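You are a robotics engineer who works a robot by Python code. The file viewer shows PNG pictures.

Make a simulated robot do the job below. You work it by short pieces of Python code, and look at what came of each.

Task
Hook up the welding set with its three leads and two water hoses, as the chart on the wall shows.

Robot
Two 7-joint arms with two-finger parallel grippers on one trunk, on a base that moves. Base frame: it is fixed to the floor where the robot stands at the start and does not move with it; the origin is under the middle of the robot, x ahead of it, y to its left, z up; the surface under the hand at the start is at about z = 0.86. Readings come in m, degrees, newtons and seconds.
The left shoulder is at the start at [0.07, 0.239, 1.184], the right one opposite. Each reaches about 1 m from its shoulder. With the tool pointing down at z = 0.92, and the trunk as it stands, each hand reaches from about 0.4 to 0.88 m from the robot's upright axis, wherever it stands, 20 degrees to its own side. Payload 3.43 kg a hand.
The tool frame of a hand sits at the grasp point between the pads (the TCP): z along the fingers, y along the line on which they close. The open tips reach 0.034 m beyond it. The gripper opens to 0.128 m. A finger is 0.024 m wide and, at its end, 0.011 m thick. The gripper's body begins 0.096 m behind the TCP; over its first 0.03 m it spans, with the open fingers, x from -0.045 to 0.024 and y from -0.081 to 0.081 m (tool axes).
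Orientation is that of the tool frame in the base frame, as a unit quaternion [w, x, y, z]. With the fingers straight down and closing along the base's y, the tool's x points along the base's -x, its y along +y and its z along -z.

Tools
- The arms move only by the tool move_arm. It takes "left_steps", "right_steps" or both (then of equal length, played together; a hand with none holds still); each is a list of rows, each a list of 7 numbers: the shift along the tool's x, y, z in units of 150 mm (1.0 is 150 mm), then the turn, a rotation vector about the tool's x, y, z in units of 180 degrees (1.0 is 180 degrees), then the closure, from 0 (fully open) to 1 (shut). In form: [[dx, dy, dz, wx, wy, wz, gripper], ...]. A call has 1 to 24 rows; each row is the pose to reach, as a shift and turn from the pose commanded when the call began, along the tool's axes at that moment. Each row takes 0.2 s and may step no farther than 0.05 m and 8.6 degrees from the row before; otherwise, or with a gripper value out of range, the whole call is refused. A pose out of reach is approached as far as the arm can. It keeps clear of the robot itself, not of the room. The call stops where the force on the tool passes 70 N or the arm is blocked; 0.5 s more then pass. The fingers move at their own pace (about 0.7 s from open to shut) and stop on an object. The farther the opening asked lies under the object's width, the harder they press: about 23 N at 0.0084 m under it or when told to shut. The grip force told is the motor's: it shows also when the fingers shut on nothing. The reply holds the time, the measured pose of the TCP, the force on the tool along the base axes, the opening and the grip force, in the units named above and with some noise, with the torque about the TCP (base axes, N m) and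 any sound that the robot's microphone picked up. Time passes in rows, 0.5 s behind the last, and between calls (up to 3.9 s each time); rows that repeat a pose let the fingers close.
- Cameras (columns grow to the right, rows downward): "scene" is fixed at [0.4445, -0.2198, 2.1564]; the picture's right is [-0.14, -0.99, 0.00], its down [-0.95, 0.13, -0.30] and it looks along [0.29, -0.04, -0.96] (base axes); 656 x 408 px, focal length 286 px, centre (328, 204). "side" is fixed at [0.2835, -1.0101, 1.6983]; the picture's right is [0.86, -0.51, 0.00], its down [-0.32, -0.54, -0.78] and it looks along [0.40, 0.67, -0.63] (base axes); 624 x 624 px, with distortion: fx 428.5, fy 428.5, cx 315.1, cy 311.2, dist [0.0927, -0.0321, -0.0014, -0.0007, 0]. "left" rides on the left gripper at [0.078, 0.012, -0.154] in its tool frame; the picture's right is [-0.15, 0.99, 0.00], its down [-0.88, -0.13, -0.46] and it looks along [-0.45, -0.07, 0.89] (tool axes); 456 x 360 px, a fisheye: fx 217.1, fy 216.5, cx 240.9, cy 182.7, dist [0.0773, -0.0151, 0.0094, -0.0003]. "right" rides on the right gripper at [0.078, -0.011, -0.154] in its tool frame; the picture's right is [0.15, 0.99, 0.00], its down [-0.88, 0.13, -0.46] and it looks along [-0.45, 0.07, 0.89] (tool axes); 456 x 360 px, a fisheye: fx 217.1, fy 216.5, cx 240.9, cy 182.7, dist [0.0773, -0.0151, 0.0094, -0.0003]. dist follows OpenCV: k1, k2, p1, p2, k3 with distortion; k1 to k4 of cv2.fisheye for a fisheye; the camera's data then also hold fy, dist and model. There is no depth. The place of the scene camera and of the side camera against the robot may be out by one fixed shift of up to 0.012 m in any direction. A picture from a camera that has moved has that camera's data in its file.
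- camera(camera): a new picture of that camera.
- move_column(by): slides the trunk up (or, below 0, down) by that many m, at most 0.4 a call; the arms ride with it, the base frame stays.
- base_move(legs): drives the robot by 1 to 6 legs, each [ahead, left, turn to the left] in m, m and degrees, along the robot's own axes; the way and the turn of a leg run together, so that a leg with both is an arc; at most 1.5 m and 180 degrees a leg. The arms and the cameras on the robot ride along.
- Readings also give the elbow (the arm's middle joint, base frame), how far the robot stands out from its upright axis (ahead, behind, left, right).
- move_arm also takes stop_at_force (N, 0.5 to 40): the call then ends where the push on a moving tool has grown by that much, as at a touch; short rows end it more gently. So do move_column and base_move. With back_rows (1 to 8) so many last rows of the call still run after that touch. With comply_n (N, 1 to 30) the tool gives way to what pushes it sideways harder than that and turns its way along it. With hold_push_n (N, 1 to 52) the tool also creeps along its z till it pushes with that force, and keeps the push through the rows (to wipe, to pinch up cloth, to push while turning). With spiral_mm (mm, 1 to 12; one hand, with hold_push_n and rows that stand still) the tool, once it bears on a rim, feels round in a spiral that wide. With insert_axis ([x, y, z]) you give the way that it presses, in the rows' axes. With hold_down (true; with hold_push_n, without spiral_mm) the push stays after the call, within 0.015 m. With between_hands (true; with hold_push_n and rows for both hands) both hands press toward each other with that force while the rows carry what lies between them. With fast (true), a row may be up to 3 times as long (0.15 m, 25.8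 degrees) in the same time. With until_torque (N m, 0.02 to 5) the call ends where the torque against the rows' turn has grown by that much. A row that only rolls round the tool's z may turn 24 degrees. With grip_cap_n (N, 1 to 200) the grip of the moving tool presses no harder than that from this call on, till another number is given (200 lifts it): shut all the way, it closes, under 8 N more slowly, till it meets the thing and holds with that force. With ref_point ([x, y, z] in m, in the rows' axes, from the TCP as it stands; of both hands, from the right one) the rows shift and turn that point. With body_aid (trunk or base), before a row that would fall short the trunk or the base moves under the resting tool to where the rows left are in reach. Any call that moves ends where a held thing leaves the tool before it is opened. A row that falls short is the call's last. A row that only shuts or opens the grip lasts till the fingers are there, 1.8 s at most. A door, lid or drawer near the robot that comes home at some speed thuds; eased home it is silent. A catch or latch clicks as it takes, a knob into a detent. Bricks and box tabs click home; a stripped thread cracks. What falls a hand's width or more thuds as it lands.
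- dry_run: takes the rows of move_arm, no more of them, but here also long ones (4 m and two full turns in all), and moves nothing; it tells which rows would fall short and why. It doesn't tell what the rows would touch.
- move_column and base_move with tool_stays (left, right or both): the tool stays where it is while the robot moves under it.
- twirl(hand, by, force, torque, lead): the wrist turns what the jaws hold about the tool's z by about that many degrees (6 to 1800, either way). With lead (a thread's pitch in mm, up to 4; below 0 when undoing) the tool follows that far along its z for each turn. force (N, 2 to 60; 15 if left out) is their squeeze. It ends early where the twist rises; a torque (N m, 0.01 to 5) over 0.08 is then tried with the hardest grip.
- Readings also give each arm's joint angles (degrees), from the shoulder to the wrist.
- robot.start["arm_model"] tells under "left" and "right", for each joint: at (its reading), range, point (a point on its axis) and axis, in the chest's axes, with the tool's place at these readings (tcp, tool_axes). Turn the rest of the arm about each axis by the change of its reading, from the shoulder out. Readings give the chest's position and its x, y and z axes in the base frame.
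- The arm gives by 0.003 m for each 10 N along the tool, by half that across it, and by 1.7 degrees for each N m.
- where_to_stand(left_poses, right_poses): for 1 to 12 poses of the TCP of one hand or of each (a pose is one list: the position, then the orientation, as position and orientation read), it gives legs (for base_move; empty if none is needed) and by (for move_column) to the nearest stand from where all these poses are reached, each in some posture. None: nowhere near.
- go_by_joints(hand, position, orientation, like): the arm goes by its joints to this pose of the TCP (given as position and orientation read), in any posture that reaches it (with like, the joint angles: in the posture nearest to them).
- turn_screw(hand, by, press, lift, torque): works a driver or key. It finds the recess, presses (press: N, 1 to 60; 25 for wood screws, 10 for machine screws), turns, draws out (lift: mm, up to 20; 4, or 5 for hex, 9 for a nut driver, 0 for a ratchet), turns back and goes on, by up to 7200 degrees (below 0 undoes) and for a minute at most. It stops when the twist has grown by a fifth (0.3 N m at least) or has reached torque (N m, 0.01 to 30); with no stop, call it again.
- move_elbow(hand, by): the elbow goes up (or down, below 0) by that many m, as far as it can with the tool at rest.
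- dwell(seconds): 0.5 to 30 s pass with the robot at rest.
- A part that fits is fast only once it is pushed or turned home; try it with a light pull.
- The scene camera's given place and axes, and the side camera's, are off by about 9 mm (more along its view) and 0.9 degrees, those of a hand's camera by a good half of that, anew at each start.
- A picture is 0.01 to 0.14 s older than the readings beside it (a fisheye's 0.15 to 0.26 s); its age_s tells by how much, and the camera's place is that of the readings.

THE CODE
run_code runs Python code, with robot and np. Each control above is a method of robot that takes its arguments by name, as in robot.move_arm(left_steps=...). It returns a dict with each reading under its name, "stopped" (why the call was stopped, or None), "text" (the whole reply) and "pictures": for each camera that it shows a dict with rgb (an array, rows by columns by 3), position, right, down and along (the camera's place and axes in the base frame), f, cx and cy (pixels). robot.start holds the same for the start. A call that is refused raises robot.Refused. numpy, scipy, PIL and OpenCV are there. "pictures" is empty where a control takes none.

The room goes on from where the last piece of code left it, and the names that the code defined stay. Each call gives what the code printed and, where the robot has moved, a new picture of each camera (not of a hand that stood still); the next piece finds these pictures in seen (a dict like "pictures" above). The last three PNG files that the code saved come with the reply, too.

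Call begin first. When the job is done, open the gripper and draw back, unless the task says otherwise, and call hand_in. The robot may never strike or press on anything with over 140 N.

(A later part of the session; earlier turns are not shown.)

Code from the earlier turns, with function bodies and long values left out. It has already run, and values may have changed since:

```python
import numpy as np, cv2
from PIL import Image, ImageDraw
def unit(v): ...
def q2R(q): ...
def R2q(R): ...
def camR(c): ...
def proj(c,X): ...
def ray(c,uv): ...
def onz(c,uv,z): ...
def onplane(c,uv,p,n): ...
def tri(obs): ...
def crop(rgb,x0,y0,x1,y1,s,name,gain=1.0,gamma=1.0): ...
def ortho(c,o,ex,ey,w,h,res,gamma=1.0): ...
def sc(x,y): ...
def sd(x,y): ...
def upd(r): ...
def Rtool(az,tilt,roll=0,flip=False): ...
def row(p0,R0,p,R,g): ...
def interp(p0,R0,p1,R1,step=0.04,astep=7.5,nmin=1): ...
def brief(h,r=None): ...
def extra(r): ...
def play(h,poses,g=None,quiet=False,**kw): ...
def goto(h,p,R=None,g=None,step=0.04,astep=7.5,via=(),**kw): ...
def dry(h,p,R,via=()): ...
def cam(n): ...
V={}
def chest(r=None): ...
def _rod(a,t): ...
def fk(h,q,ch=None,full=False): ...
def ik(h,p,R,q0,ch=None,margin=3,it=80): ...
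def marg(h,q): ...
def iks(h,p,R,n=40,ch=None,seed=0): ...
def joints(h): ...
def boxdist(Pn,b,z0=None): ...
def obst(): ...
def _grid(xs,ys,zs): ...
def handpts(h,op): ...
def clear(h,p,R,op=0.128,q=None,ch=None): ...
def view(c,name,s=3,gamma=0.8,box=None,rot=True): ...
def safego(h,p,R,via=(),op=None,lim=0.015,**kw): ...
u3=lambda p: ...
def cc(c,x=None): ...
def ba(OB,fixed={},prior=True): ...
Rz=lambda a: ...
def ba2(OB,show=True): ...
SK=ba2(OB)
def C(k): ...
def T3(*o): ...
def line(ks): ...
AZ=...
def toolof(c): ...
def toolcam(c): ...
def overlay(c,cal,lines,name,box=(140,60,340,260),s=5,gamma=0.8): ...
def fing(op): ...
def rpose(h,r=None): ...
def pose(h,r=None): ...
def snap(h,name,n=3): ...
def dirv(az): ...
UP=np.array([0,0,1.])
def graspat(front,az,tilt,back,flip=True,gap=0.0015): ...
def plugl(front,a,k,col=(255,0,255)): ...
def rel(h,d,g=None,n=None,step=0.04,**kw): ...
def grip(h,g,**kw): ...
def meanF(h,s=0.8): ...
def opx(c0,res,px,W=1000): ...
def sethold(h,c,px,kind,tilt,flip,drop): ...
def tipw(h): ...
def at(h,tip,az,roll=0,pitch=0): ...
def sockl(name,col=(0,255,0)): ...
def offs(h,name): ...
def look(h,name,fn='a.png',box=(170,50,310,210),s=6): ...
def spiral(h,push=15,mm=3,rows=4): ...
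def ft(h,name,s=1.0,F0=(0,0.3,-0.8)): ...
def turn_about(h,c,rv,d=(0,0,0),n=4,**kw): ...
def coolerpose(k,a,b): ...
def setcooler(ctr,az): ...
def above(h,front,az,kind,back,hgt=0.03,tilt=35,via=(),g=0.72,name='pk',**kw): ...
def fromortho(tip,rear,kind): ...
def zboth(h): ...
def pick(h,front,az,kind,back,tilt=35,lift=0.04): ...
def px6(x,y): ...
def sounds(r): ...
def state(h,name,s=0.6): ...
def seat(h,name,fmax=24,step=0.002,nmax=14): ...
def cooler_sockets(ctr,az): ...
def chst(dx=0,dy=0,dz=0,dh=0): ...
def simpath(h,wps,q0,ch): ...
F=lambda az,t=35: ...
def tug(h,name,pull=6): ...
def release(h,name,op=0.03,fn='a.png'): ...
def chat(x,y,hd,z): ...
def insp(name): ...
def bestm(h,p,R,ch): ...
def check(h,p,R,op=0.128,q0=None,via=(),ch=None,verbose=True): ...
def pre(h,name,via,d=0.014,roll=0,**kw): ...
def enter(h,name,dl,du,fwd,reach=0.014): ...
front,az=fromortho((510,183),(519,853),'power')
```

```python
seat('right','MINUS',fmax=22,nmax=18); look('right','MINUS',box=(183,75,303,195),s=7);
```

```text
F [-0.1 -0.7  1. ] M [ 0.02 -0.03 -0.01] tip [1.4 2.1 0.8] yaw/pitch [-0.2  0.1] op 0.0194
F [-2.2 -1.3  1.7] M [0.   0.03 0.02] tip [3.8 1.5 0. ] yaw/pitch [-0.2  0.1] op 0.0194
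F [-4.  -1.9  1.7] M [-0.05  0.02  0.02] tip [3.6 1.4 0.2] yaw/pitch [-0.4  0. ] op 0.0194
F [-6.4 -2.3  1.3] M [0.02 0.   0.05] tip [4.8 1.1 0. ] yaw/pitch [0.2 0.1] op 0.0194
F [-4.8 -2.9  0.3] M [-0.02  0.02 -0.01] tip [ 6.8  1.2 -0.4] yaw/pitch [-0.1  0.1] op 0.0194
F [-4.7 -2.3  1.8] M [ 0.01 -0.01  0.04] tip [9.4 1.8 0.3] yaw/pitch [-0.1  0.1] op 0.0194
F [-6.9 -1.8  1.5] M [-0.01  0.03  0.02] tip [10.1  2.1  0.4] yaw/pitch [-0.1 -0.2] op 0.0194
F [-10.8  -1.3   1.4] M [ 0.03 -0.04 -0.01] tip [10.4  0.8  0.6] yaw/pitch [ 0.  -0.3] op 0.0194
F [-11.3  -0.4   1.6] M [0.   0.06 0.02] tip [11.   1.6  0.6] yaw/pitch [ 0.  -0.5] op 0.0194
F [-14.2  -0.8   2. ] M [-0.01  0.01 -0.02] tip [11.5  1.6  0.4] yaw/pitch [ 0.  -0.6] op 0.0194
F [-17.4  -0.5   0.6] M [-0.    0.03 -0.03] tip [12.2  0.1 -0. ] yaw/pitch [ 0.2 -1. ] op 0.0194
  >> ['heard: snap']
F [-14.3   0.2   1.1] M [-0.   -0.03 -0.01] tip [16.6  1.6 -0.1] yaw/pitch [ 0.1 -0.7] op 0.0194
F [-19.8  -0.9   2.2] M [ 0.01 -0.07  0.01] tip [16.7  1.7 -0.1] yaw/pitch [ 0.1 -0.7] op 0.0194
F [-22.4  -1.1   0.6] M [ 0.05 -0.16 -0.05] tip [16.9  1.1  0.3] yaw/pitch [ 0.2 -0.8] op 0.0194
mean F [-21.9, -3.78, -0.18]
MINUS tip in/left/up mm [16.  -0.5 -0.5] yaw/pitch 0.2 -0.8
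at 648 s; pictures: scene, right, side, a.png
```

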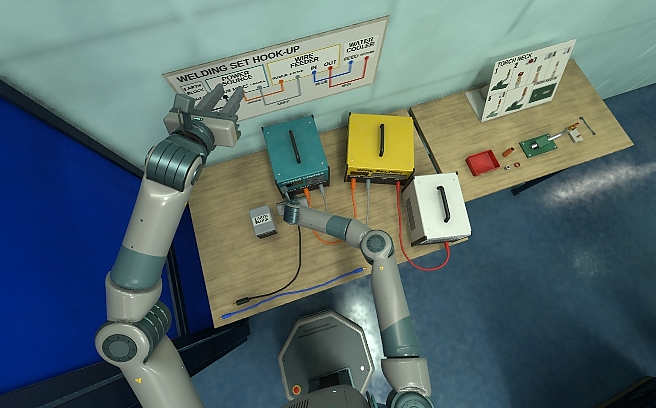

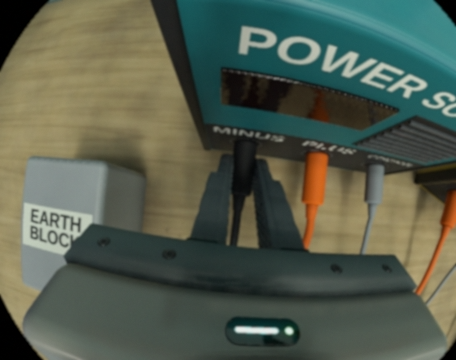

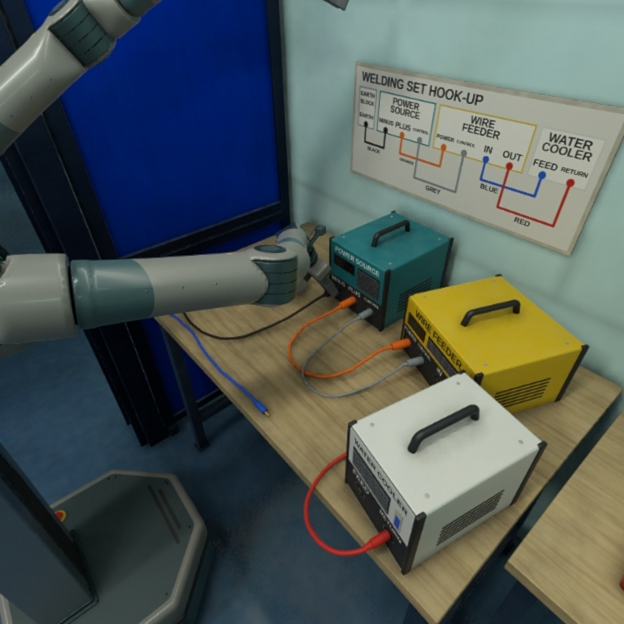

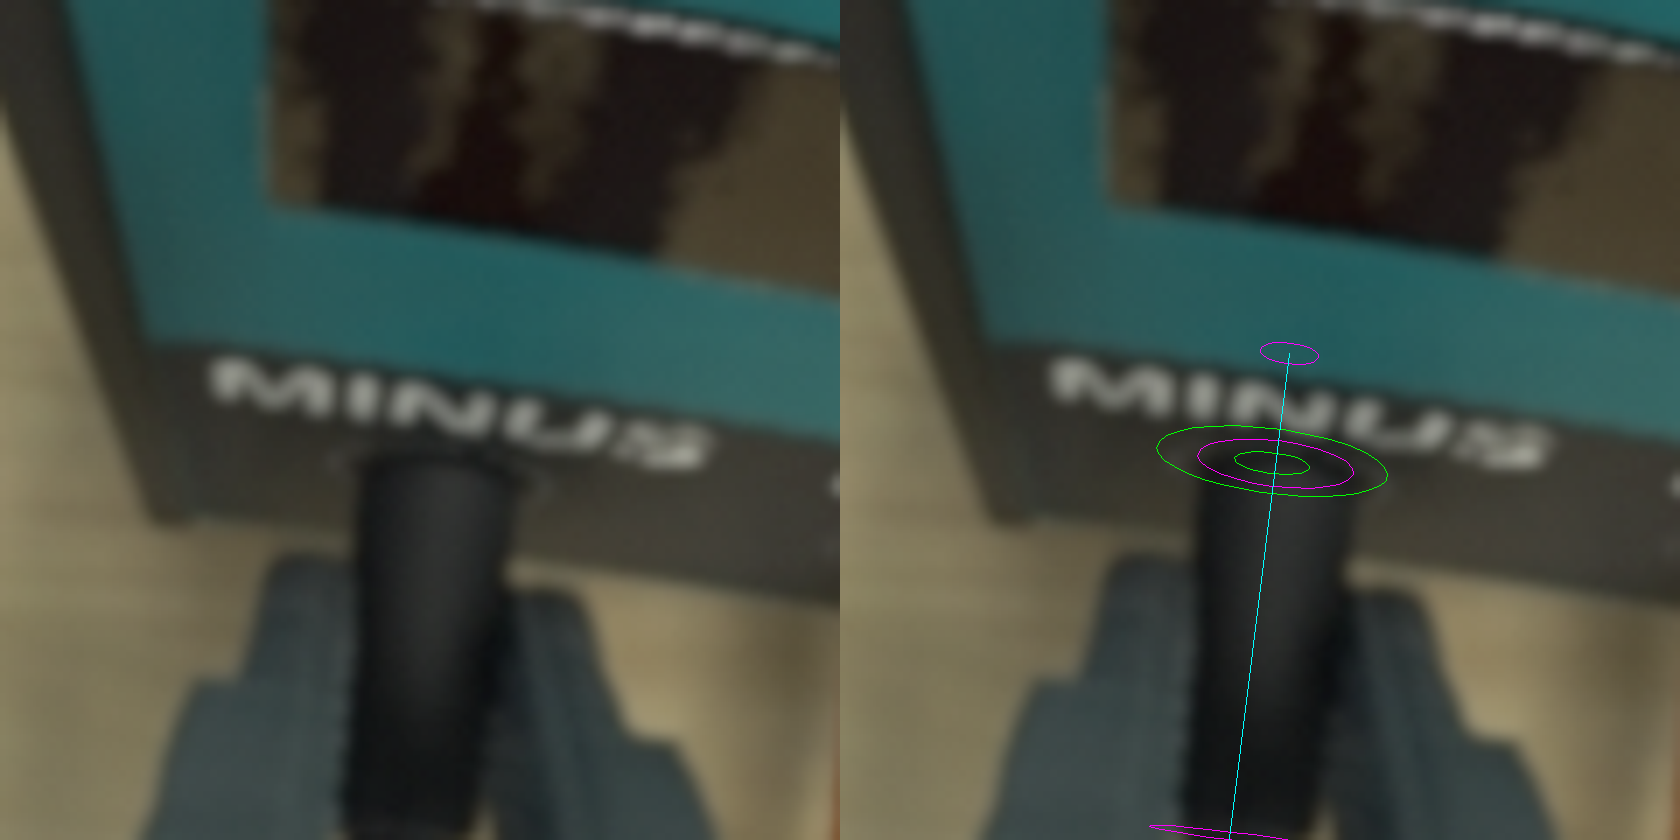

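```python
tug('right','MINUS'); release('right','MINUS',op=0.034,fn='b.png')
S=cam('scene')
def sceneat(uv,z=0.872): return onz(S,uv,z)+[-0.012,-0.018,0]
t=sceneat((233,303.5)); rr=sceneat((248.5,299.5)); az=np.degrees(np.arctan2(*(t-rr)[[1,0]])); front=t-dirv(az)*0.016; print(t,rr,az)
above('right',front,az,'power',0.025,tilt=35,via=[([0.74,-0.10,1.07],F(40,30)),([0.54,0.04,1.04],F(90,33))],g=0.72);
```

```text
F [-22.4  -0.9   0.6] M [ 0.04 -0.15 -0.04] tip [16.9  1.1  0.2] yaw/pitch [ 0.2 -0.9] op 0.0194
F [-0.1  2.4 -5.6] M [ 0.01  0.01 -0.02] tip [16.2  1.4  0.6] yaw/pitch [ 0.2 -0.4] op 0.0194
F [ 7.2  3.  -7.4] M [-0.01  0.03  0.03] tip [16.6  1.3  0.1] yaw/pitch [ 0.3 -0.2] op 0.0194
F [ 7.3  2.6 -5.5] M [0.01 0.05 0.08] tip [16.4  1.3  0.1] yaw/pitch [0.2 0.1] op 0.0194
F [-12.6  -0.2  -1.8] M [ 0.04 -0.09 -0.02] tip [16.7  1.3  0.5] yaw/pitch [ 0.1 -0.6] op 0.0194
F [-1.6  1.9 -4.8] M [0.03 0.03 0.01] tip [16.9  1.4  0.3] yaw/pitch [ 0.1 -0.3] op 0.0194
right t 659.5 p [0.8167, -0.1356, 0.9918] F [0.5, 0.1, -0.6] T [-0.04, -0.01, 0.03] open 0.0346 gf 0.0 J [82.2, 19.5, -100.8, 80.5, -127.5, 63.2, 73.8]  
    right joints allow a turn about the tool's z of: [130.0, -260.0]
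[0.4434 0.1672 0.872 ] [0.4505 0.1012 0.872 ] 96.14404073217165
ok [  74.    5. -107.  100. -120.   42.   17.] {'fing': ('table', 0.029), 'body': ('eb', 0.105), 'cam': ('ps', 0.122), 'wrist': ('ps', 0.144), 'fore': ('ps', 0.183), 'upper': ('wc', 0.227)}
right t 664.7 p [0.4522, 0.112, 0.9253] F [1.0, -0.1, 0.0] T [0.0, 0.02, 0.01] open 0.0357 gf 0.0 J [73.2, 4.7, -106.4, 99.7, -120.7, 42.2, 17.5]  
    right joints allow a turn about the tool's z of: [200.0, -260.0]
at 665 s; pictures: scene, right, side, b.png, a.png
```

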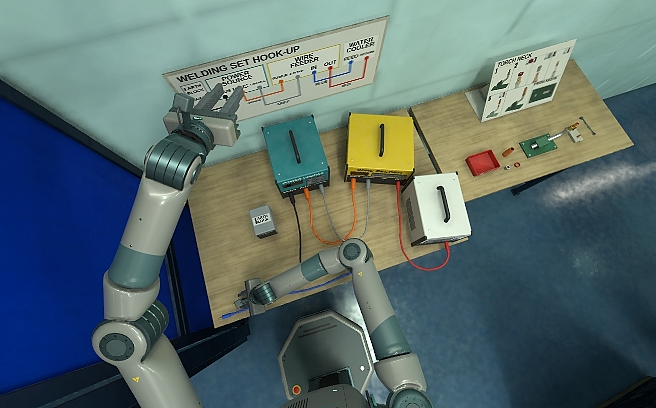

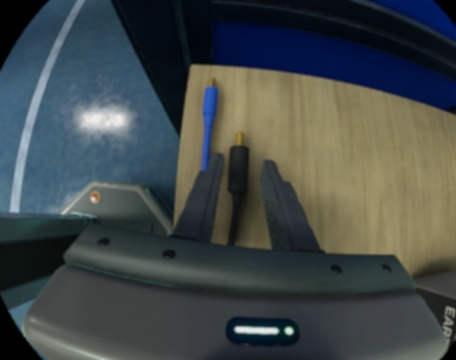

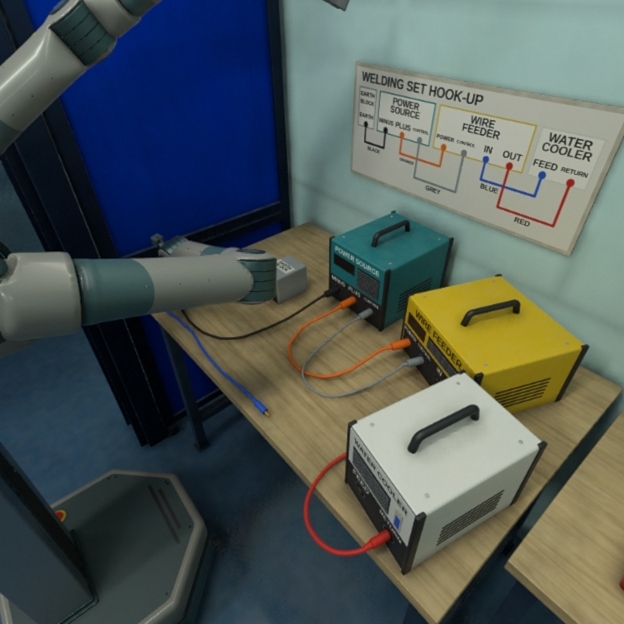

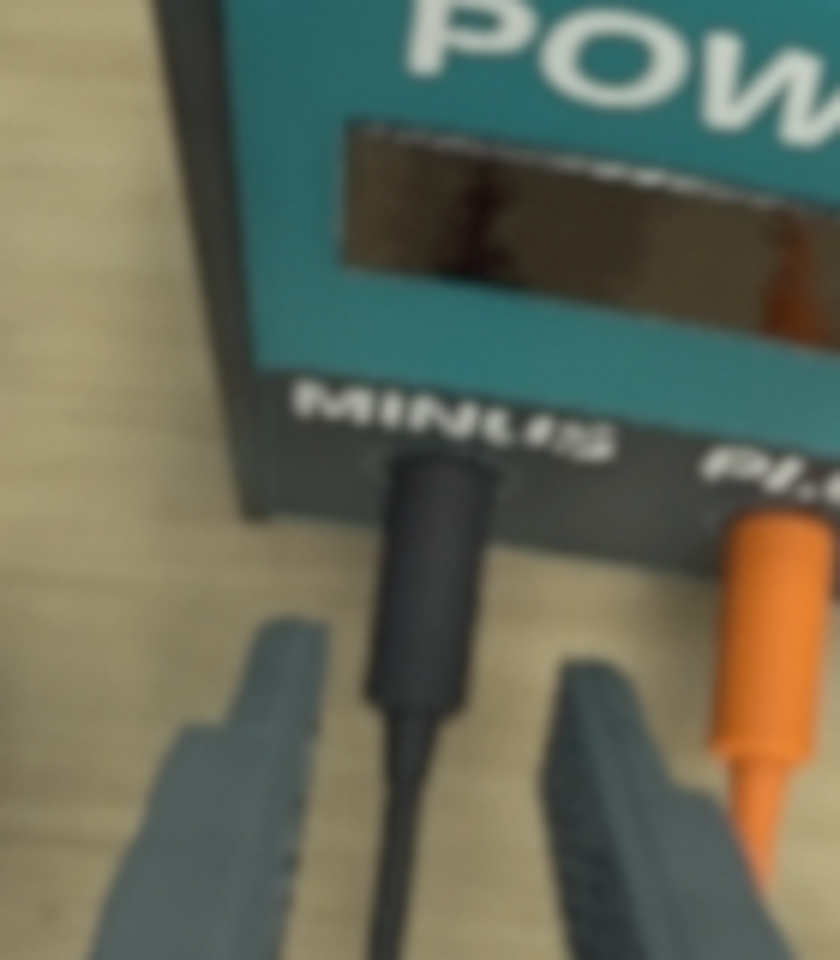

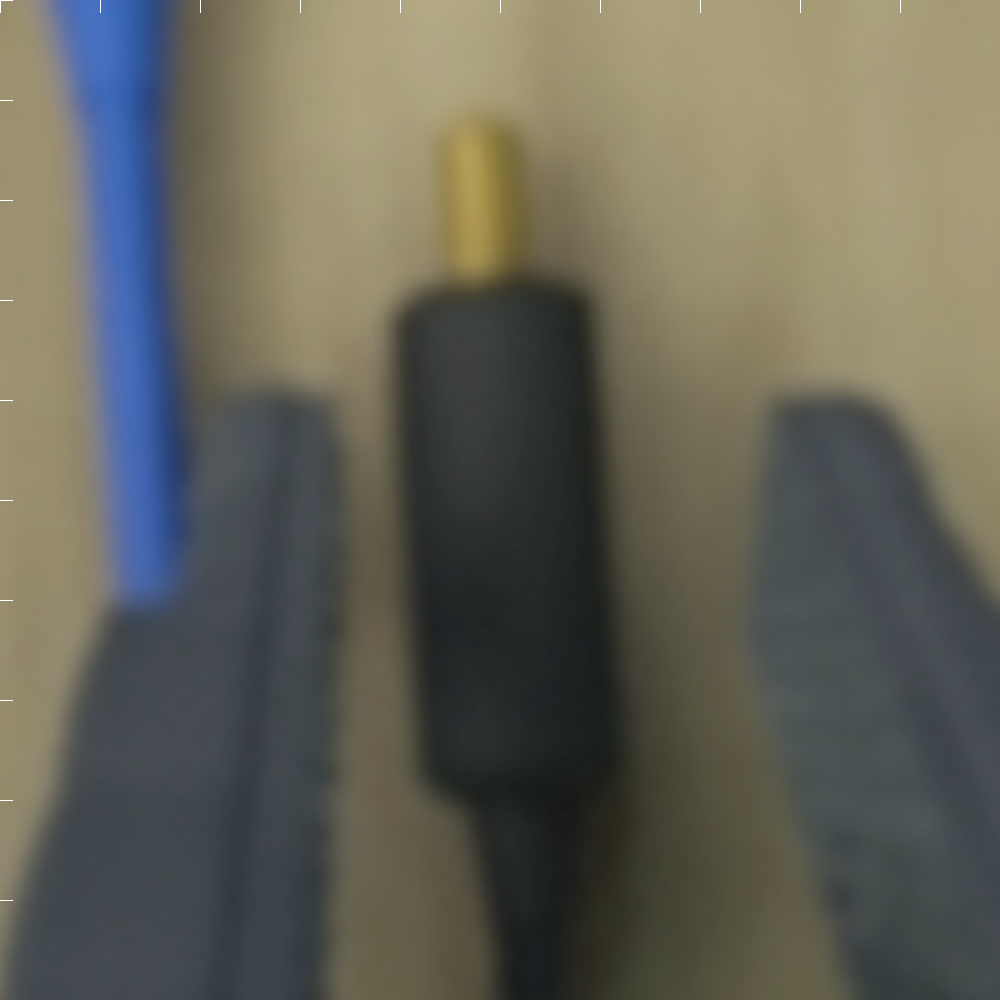

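```python
import inspect
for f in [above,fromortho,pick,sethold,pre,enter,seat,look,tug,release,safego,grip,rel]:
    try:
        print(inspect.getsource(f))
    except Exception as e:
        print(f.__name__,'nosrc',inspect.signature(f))
print(pose('right'))
print({k:np.round(v,4) for k,v in SK.items()},AZ)
```

```text
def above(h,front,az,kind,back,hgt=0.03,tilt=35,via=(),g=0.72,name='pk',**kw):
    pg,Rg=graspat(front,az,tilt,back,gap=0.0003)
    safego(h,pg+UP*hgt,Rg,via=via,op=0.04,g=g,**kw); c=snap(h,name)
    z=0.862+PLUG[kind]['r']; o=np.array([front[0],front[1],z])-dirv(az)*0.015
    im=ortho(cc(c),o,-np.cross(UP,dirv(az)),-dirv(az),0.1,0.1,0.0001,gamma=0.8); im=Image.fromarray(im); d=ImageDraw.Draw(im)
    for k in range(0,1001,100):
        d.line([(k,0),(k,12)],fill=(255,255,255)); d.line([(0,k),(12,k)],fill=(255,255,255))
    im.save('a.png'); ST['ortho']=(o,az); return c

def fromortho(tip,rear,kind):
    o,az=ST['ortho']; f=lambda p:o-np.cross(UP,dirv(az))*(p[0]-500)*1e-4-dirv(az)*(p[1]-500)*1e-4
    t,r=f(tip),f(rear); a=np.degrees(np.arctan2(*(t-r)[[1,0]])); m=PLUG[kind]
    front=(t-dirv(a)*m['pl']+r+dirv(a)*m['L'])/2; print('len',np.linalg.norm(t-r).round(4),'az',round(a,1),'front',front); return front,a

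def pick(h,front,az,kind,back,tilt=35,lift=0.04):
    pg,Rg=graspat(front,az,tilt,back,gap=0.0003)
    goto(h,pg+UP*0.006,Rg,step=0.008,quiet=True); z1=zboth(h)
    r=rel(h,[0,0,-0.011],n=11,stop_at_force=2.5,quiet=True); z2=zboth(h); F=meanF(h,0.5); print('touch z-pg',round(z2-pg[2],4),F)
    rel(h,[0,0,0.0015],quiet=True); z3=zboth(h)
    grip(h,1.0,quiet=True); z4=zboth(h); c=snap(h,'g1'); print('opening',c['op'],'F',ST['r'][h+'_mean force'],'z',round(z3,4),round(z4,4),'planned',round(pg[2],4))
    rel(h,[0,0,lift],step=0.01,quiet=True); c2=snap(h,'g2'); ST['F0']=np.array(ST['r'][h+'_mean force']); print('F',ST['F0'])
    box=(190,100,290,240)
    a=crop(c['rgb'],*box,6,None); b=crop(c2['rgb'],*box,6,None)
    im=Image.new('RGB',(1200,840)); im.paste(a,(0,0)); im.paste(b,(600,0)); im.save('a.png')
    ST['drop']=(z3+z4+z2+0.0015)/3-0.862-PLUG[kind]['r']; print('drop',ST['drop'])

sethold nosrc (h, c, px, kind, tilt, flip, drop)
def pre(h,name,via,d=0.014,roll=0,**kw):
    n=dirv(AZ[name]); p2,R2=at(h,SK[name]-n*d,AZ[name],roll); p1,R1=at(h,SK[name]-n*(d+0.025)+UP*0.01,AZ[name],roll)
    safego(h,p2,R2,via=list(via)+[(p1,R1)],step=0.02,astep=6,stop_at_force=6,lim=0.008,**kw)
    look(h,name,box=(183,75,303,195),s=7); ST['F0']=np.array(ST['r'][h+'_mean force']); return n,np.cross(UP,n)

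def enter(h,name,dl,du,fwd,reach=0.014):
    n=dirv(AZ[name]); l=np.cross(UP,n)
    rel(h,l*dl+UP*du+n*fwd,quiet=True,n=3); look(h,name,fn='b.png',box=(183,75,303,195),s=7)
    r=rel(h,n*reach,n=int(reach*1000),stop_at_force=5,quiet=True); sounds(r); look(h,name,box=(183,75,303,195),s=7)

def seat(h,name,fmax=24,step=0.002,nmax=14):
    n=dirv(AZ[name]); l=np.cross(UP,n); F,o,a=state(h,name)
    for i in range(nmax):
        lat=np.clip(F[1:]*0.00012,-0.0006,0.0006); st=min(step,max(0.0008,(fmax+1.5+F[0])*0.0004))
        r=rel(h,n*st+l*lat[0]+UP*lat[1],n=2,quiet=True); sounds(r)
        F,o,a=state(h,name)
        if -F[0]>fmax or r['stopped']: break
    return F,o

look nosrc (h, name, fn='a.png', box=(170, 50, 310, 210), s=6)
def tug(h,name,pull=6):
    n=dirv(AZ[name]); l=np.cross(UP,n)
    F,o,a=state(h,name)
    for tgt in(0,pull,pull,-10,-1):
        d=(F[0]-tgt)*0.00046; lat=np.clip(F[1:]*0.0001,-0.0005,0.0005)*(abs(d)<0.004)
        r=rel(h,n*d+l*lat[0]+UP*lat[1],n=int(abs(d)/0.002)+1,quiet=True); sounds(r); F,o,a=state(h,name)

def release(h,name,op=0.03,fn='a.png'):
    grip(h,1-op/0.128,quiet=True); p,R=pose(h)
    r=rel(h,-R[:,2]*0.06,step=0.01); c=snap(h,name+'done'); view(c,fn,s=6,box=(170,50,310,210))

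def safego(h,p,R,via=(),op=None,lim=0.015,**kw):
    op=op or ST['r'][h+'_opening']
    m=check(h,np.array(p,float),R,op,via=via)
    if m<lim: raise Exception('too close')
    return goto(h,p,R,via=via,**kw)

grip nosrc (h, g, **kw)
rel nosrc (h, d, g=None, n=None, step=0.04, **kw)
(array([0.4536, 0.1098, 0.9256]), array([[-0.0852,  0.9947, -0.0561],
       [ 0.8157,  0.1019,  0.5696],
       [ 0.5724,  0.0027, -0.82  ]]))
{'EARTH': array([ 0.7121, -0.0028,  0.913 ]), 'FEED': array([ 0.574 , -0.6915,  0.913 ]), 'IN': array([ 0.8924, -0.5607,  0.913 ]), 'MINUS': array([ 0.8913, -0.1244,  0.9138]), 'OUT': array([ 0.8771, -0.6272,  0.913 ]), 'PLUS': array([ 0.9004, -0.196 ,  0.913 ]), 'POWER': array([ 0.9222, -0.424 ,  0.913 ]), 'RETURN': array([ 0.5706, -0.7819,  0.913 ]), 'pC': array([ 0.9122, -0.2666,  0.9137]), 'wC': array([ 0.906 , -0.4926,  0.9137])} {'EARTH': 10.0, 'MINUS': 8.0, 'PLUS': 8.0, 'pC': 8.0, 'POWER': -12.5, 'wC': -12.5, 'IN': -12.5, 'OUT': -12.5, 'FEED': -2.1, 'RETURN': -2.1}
at 665 s; pictures: none, as the robot has not moved
```

```python
S=cam('scene'); sd=cam('side'); c=snap('right','pk2')
im=Image.fromarray(S['rgb']).crop((180,60,500,300)).resize((1280,960),Image.LANCZOS); im.save('a.png')
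Image.fromarray(sd['rgb']).resize((1248,1248),Image.LANCZOS).save('b.png')
Image.fromarray(c['rgb']).resize((1368,1080),Image.LANCZOS).save('c.png')
```

```text
at 666 s; pictures: scene, side, a.png, b.png, c.png
```

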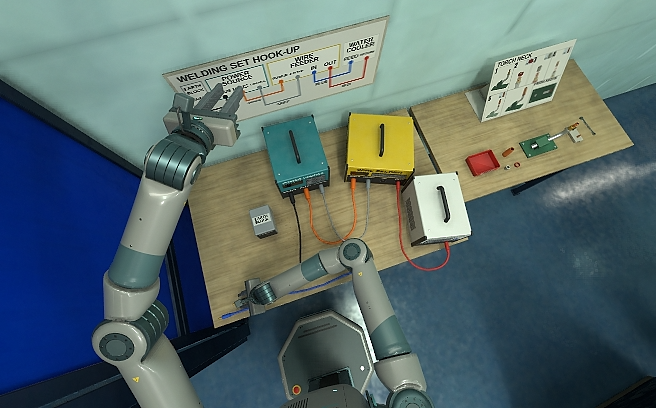

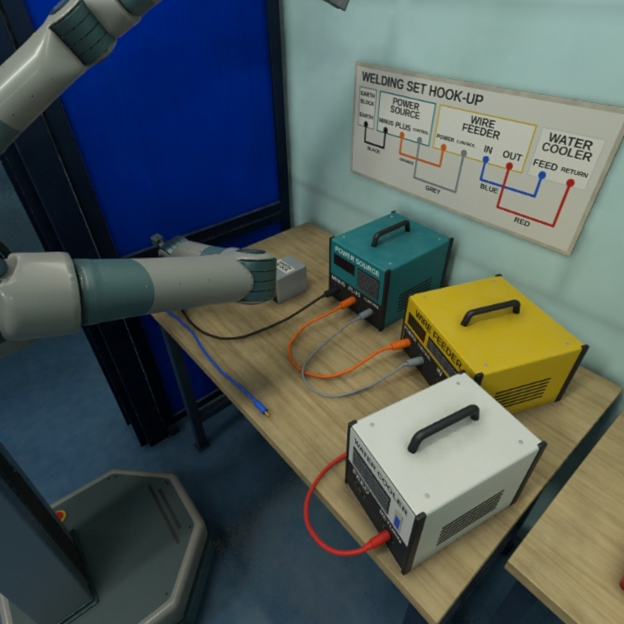

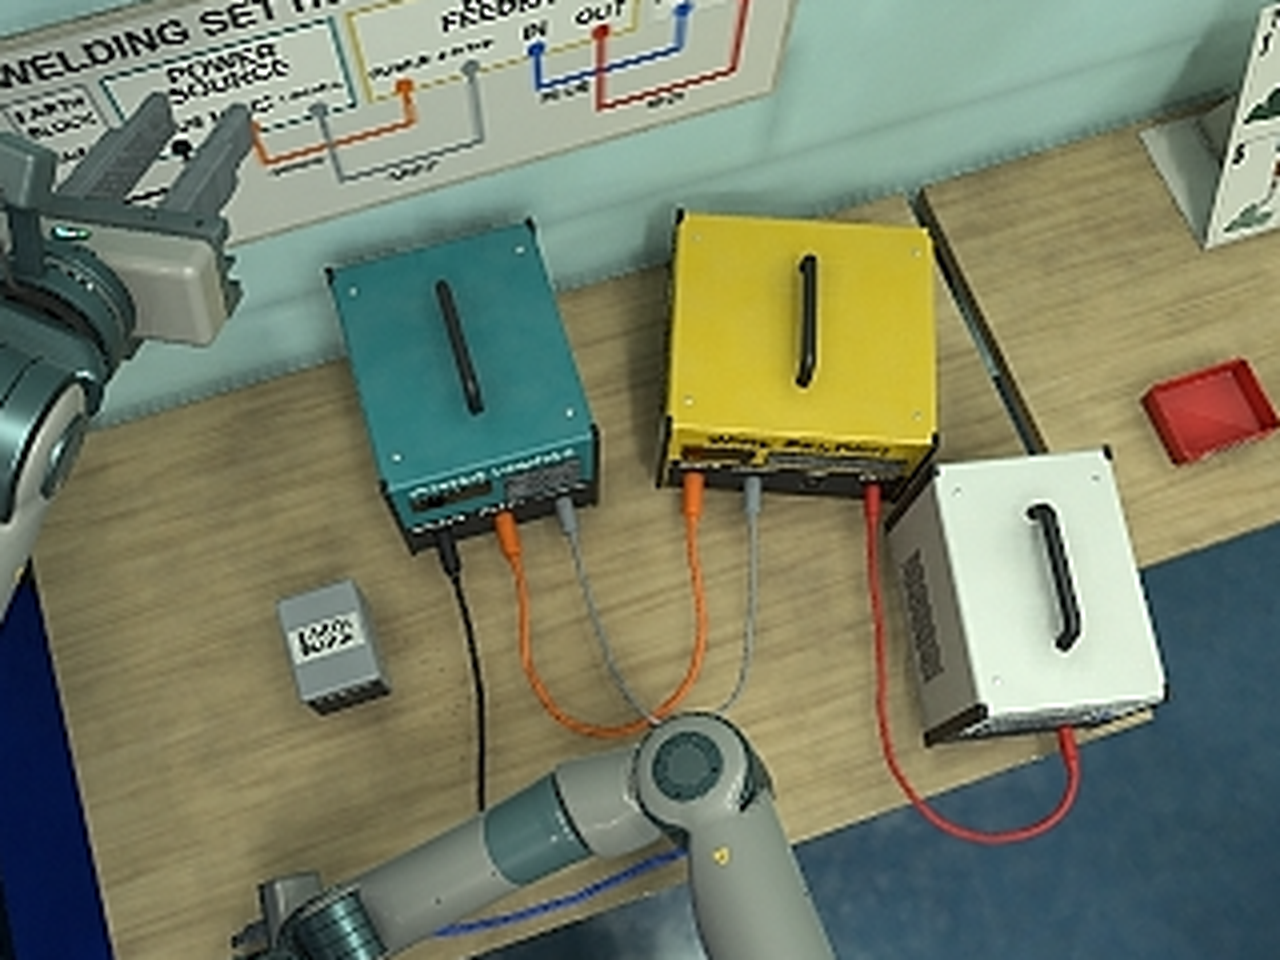

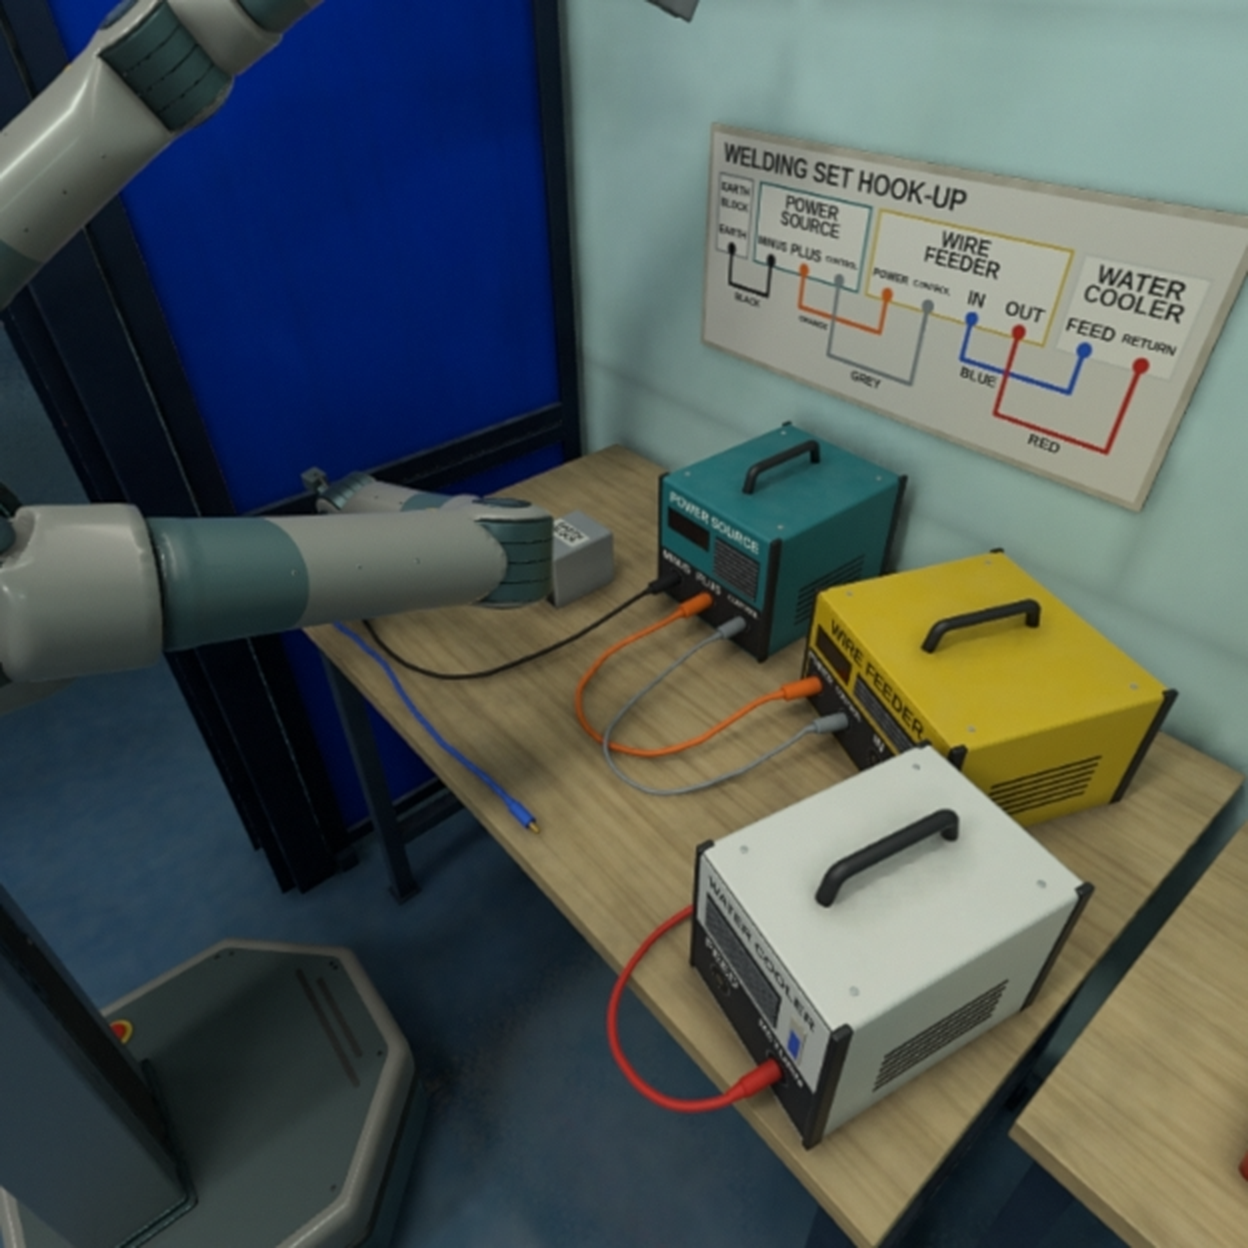

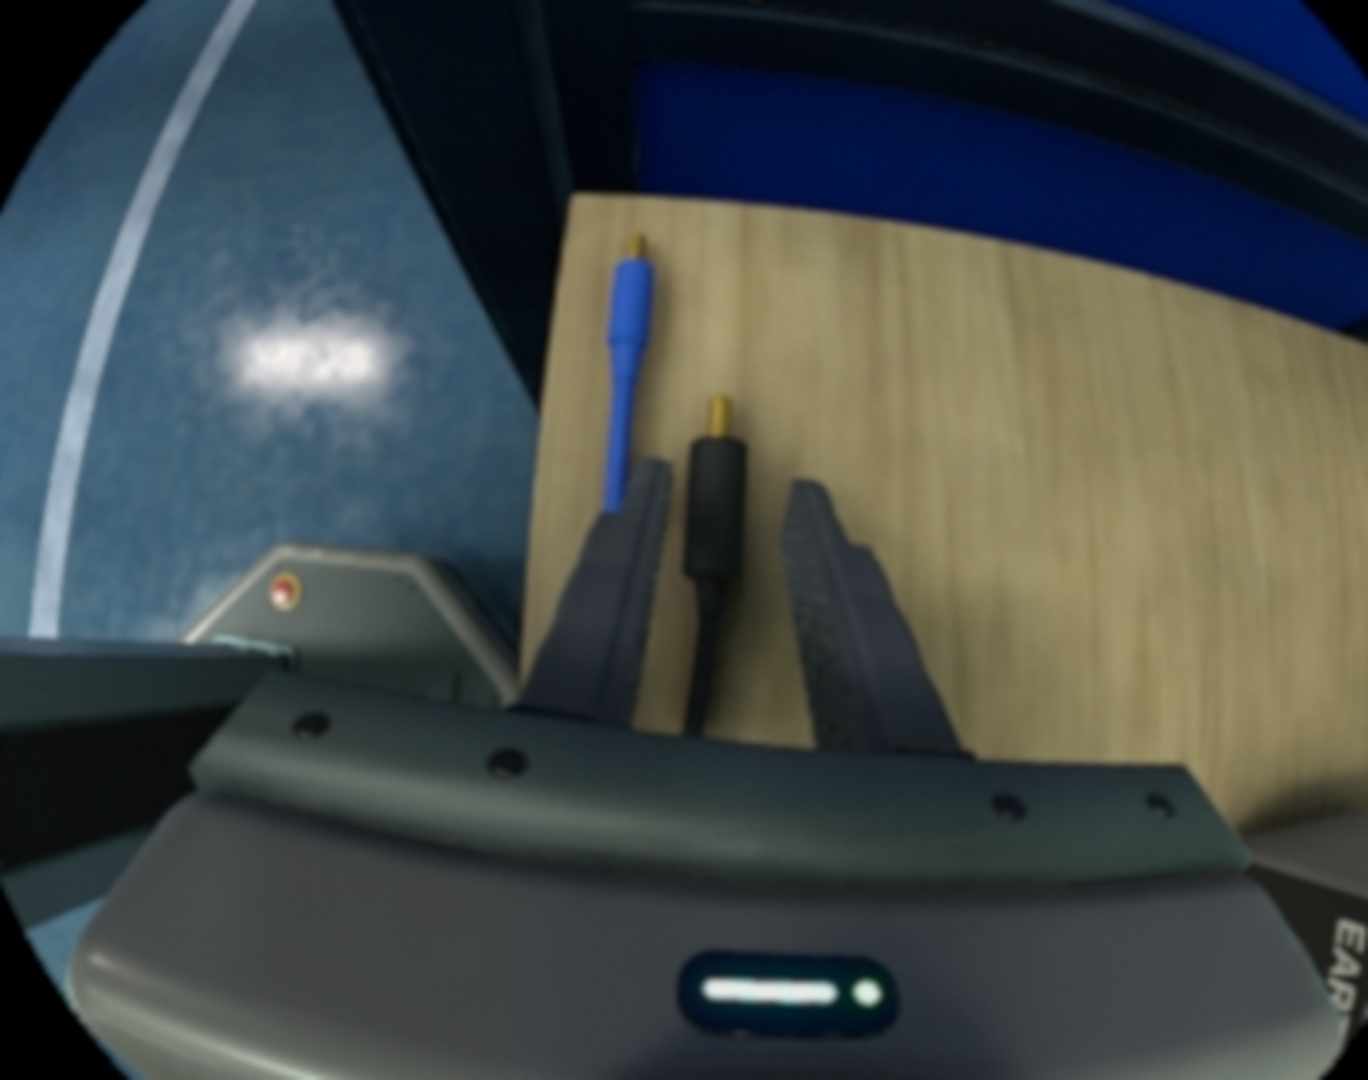

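```python
grip('right',1-0.031/0.128,quiet=True)
front,az=fromortho((481,117),(524,790),'power'); pick('right',front,az,'power',0.025)
```

```text
len 0.0674 az 99.8 front [0.4436 0.1578 0.8725]
right t 671.2 p [0.4542, 0.1138, 0.8951] F [0.2, 0.2, 0.5] T [0.03, 0.0, 0.01] open 0.0304 gf 0.2 J [72.4, 3.8, -109.1, 95.2, -116.2, 37.7, 9.5] STOP stopped in row 11 (right hand): the force on the tool changed by as much as was asked; the commanded pose now lies on the row's line, as far along as the tool got
    right joints allow a turn about the tool's z of: [200.0, -260.0] | stopped in row 11 (right hand): the force on the tool changed by as much as was asked; the commanded pose now lies on the row's line, as far along as the tool got
touch z-pg -0.0026 [0.08 0.3  0.3 ]
opening 0.0194 F [-0.06, 0.1, -0.16] z 0.8938 0.8965 planned 0.8965
F [-0.26  0.34 -0.41]
drop 0.022764205963075886
at 675 s; pictures: scene, right, side, a.png
```

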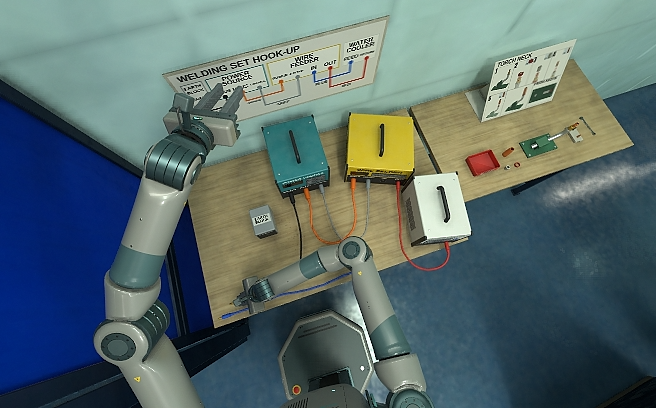

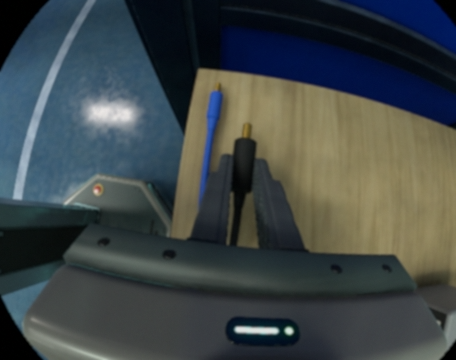

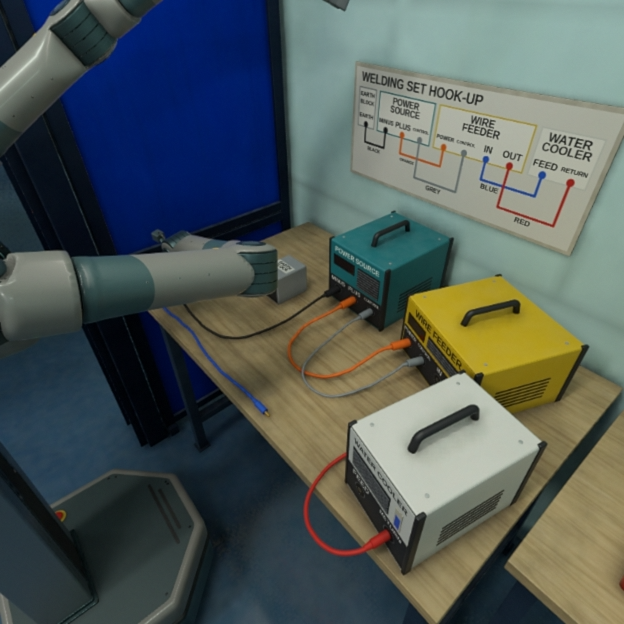

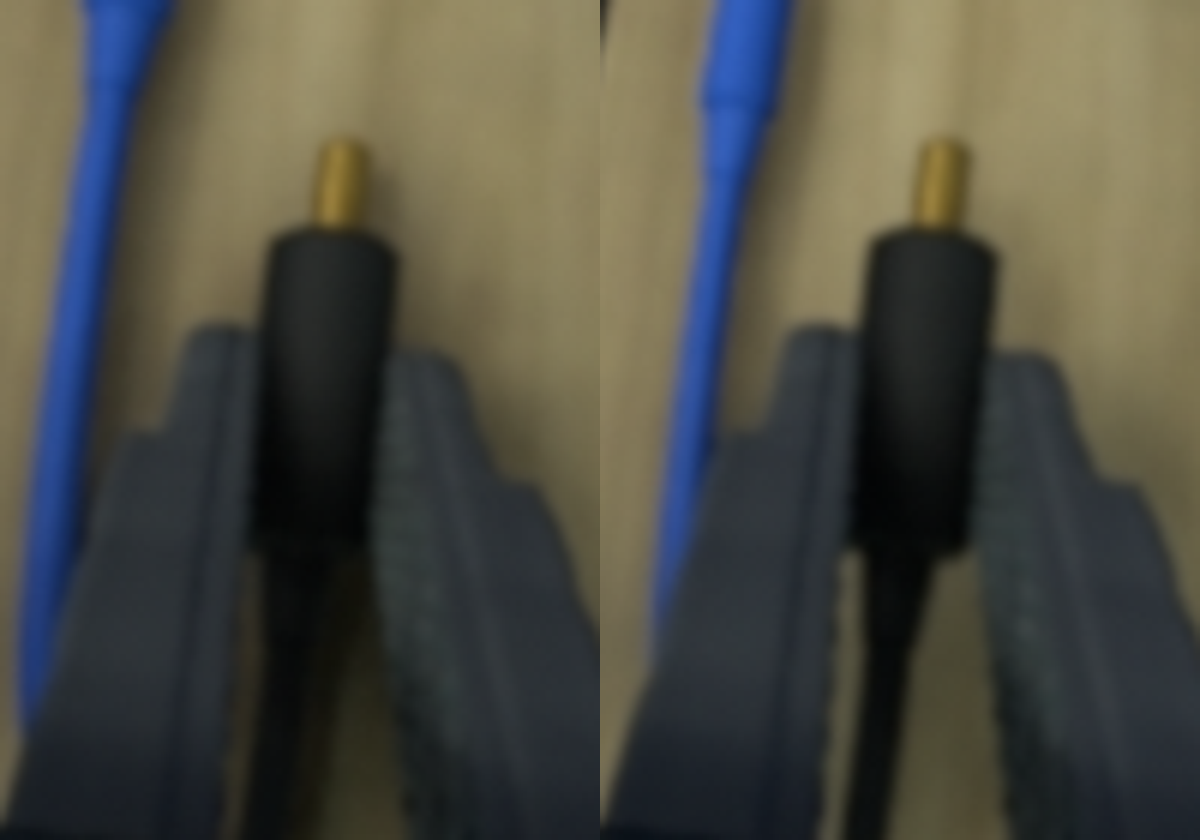

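```python
print(px6(946,143))
uv=px6(946,143)
assert abs(uv[0]-247.5)<1.5 and abs(uv[1]-123.6)<1.5
sethold('right',V['g2'],uv,'power',35,True,0.0234)
safego('right',[0.56,0.05,0.945],F(45),via=[([0.50,0.10,0.945],F(80))],step=0.02,astep=6,stop_at_force=6,lim=0.008)
sd=cam('side'); Image.fromarray(sd['rgb']).crop((120,200,400,460)).resize((1120,1040),Image.LANCZOS).save('b.png')
```

```text
(247.25, 123.41666666666667)
tip in tool [ 0.0379 -0.0015  0.0551] ahead of TCP 0.06266953935316485
ok [  66.   10.  -95.  104. -147.   71.   66.] {'fing': ('table', 0.04), 'body': ('table', 0.129), 'cam': ('eb', 0.211), 'wrist': ('table', 0.174), 'fore': ('table', 0.212), 'upper': ('wc', 0.222)}
right t 681.0 p [0.5592, 0.0518, 0.9468] F [0.0, 0.7, -1.2] T [0.02, 0.01, 0.01] open 0.0194 gf 23.0 J [66.5, 9.4, -95.3, 104.8, -146.7, 71.0, 66.2]  
    right joints allow a turn about the tool's z of: [140.0, -300.0]
at 681 s; pictures: scene, right, side, b.png
```

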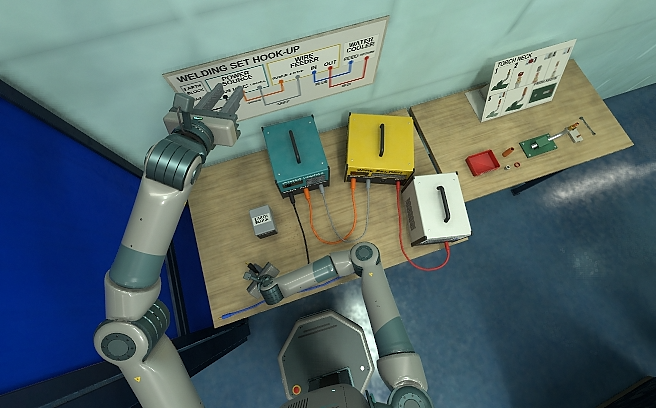

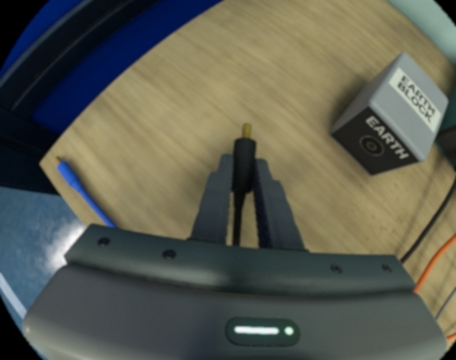

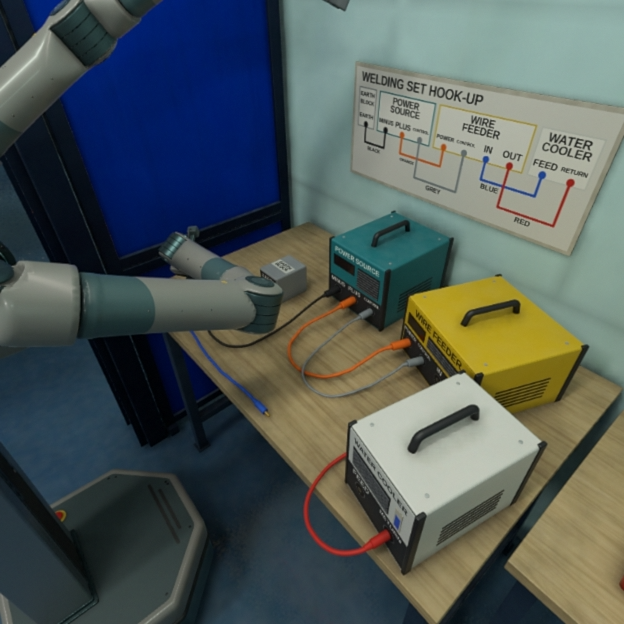

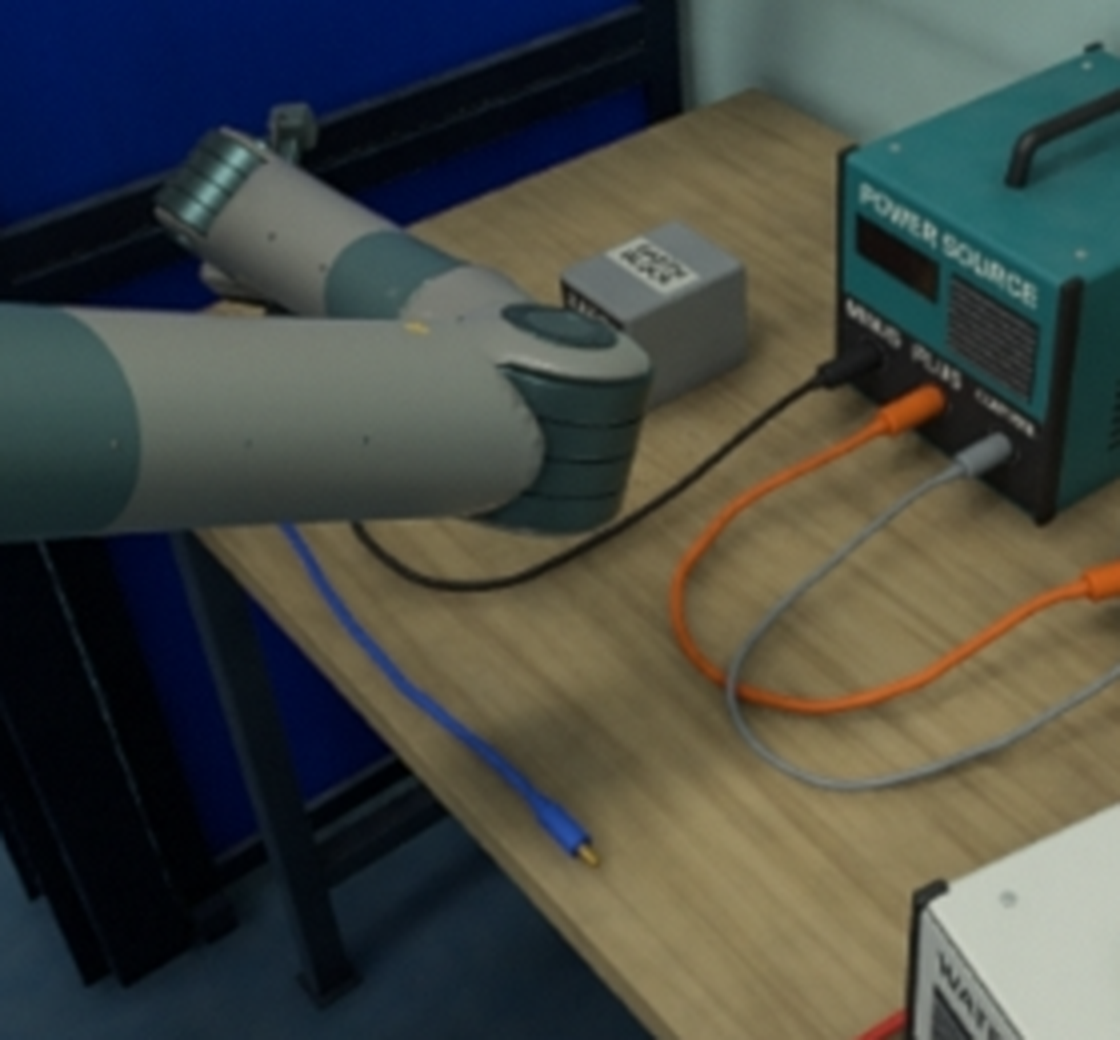

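```python
SK['EARTH']=SK['EARTH']+dirv(10)*-0.002+UP*0.0007
n,l=pre('right','EARTH',[([0.59,0.01,0.945],F(22))])
sd=cam('side'); Image.fromarray(sd['rgb']).crop((120,200,400,460)).resize((1120,1040),Image.LANCZOS).save('b.png')
```

```text
ok [  63.   10.  -90.   98. -152.   87.   87.] {'fing': ('table', 0.039), 'body': ('table', 0.128), 'cam': ('eb', 0.173), 'wrist': ('eb', 0.172), 'fore': ('table', 0.211), 'upper': ('wc', 0.212)}
right t 686.2 p [0.6333, -0.0136, 0.9371] F [0.4, 0.4, -0.3] T [0.01, -0.02, 0.01] open 0.0194 gf 23.1 J [62.7, 9.3, -89.6, 98.5, -152.6, 88.0, 87.5]  
    right joints allow a turn about the tool's z of: [100.0, -310.0]
mean F [-0.16, 0.09, -0.66]
EARTH tip in/left/up mm [-17.3   1.3  -1.1] yaw/pitch 0.3 0.1
at 687 s; pictures: scene, right, side, a.png, b.png
```

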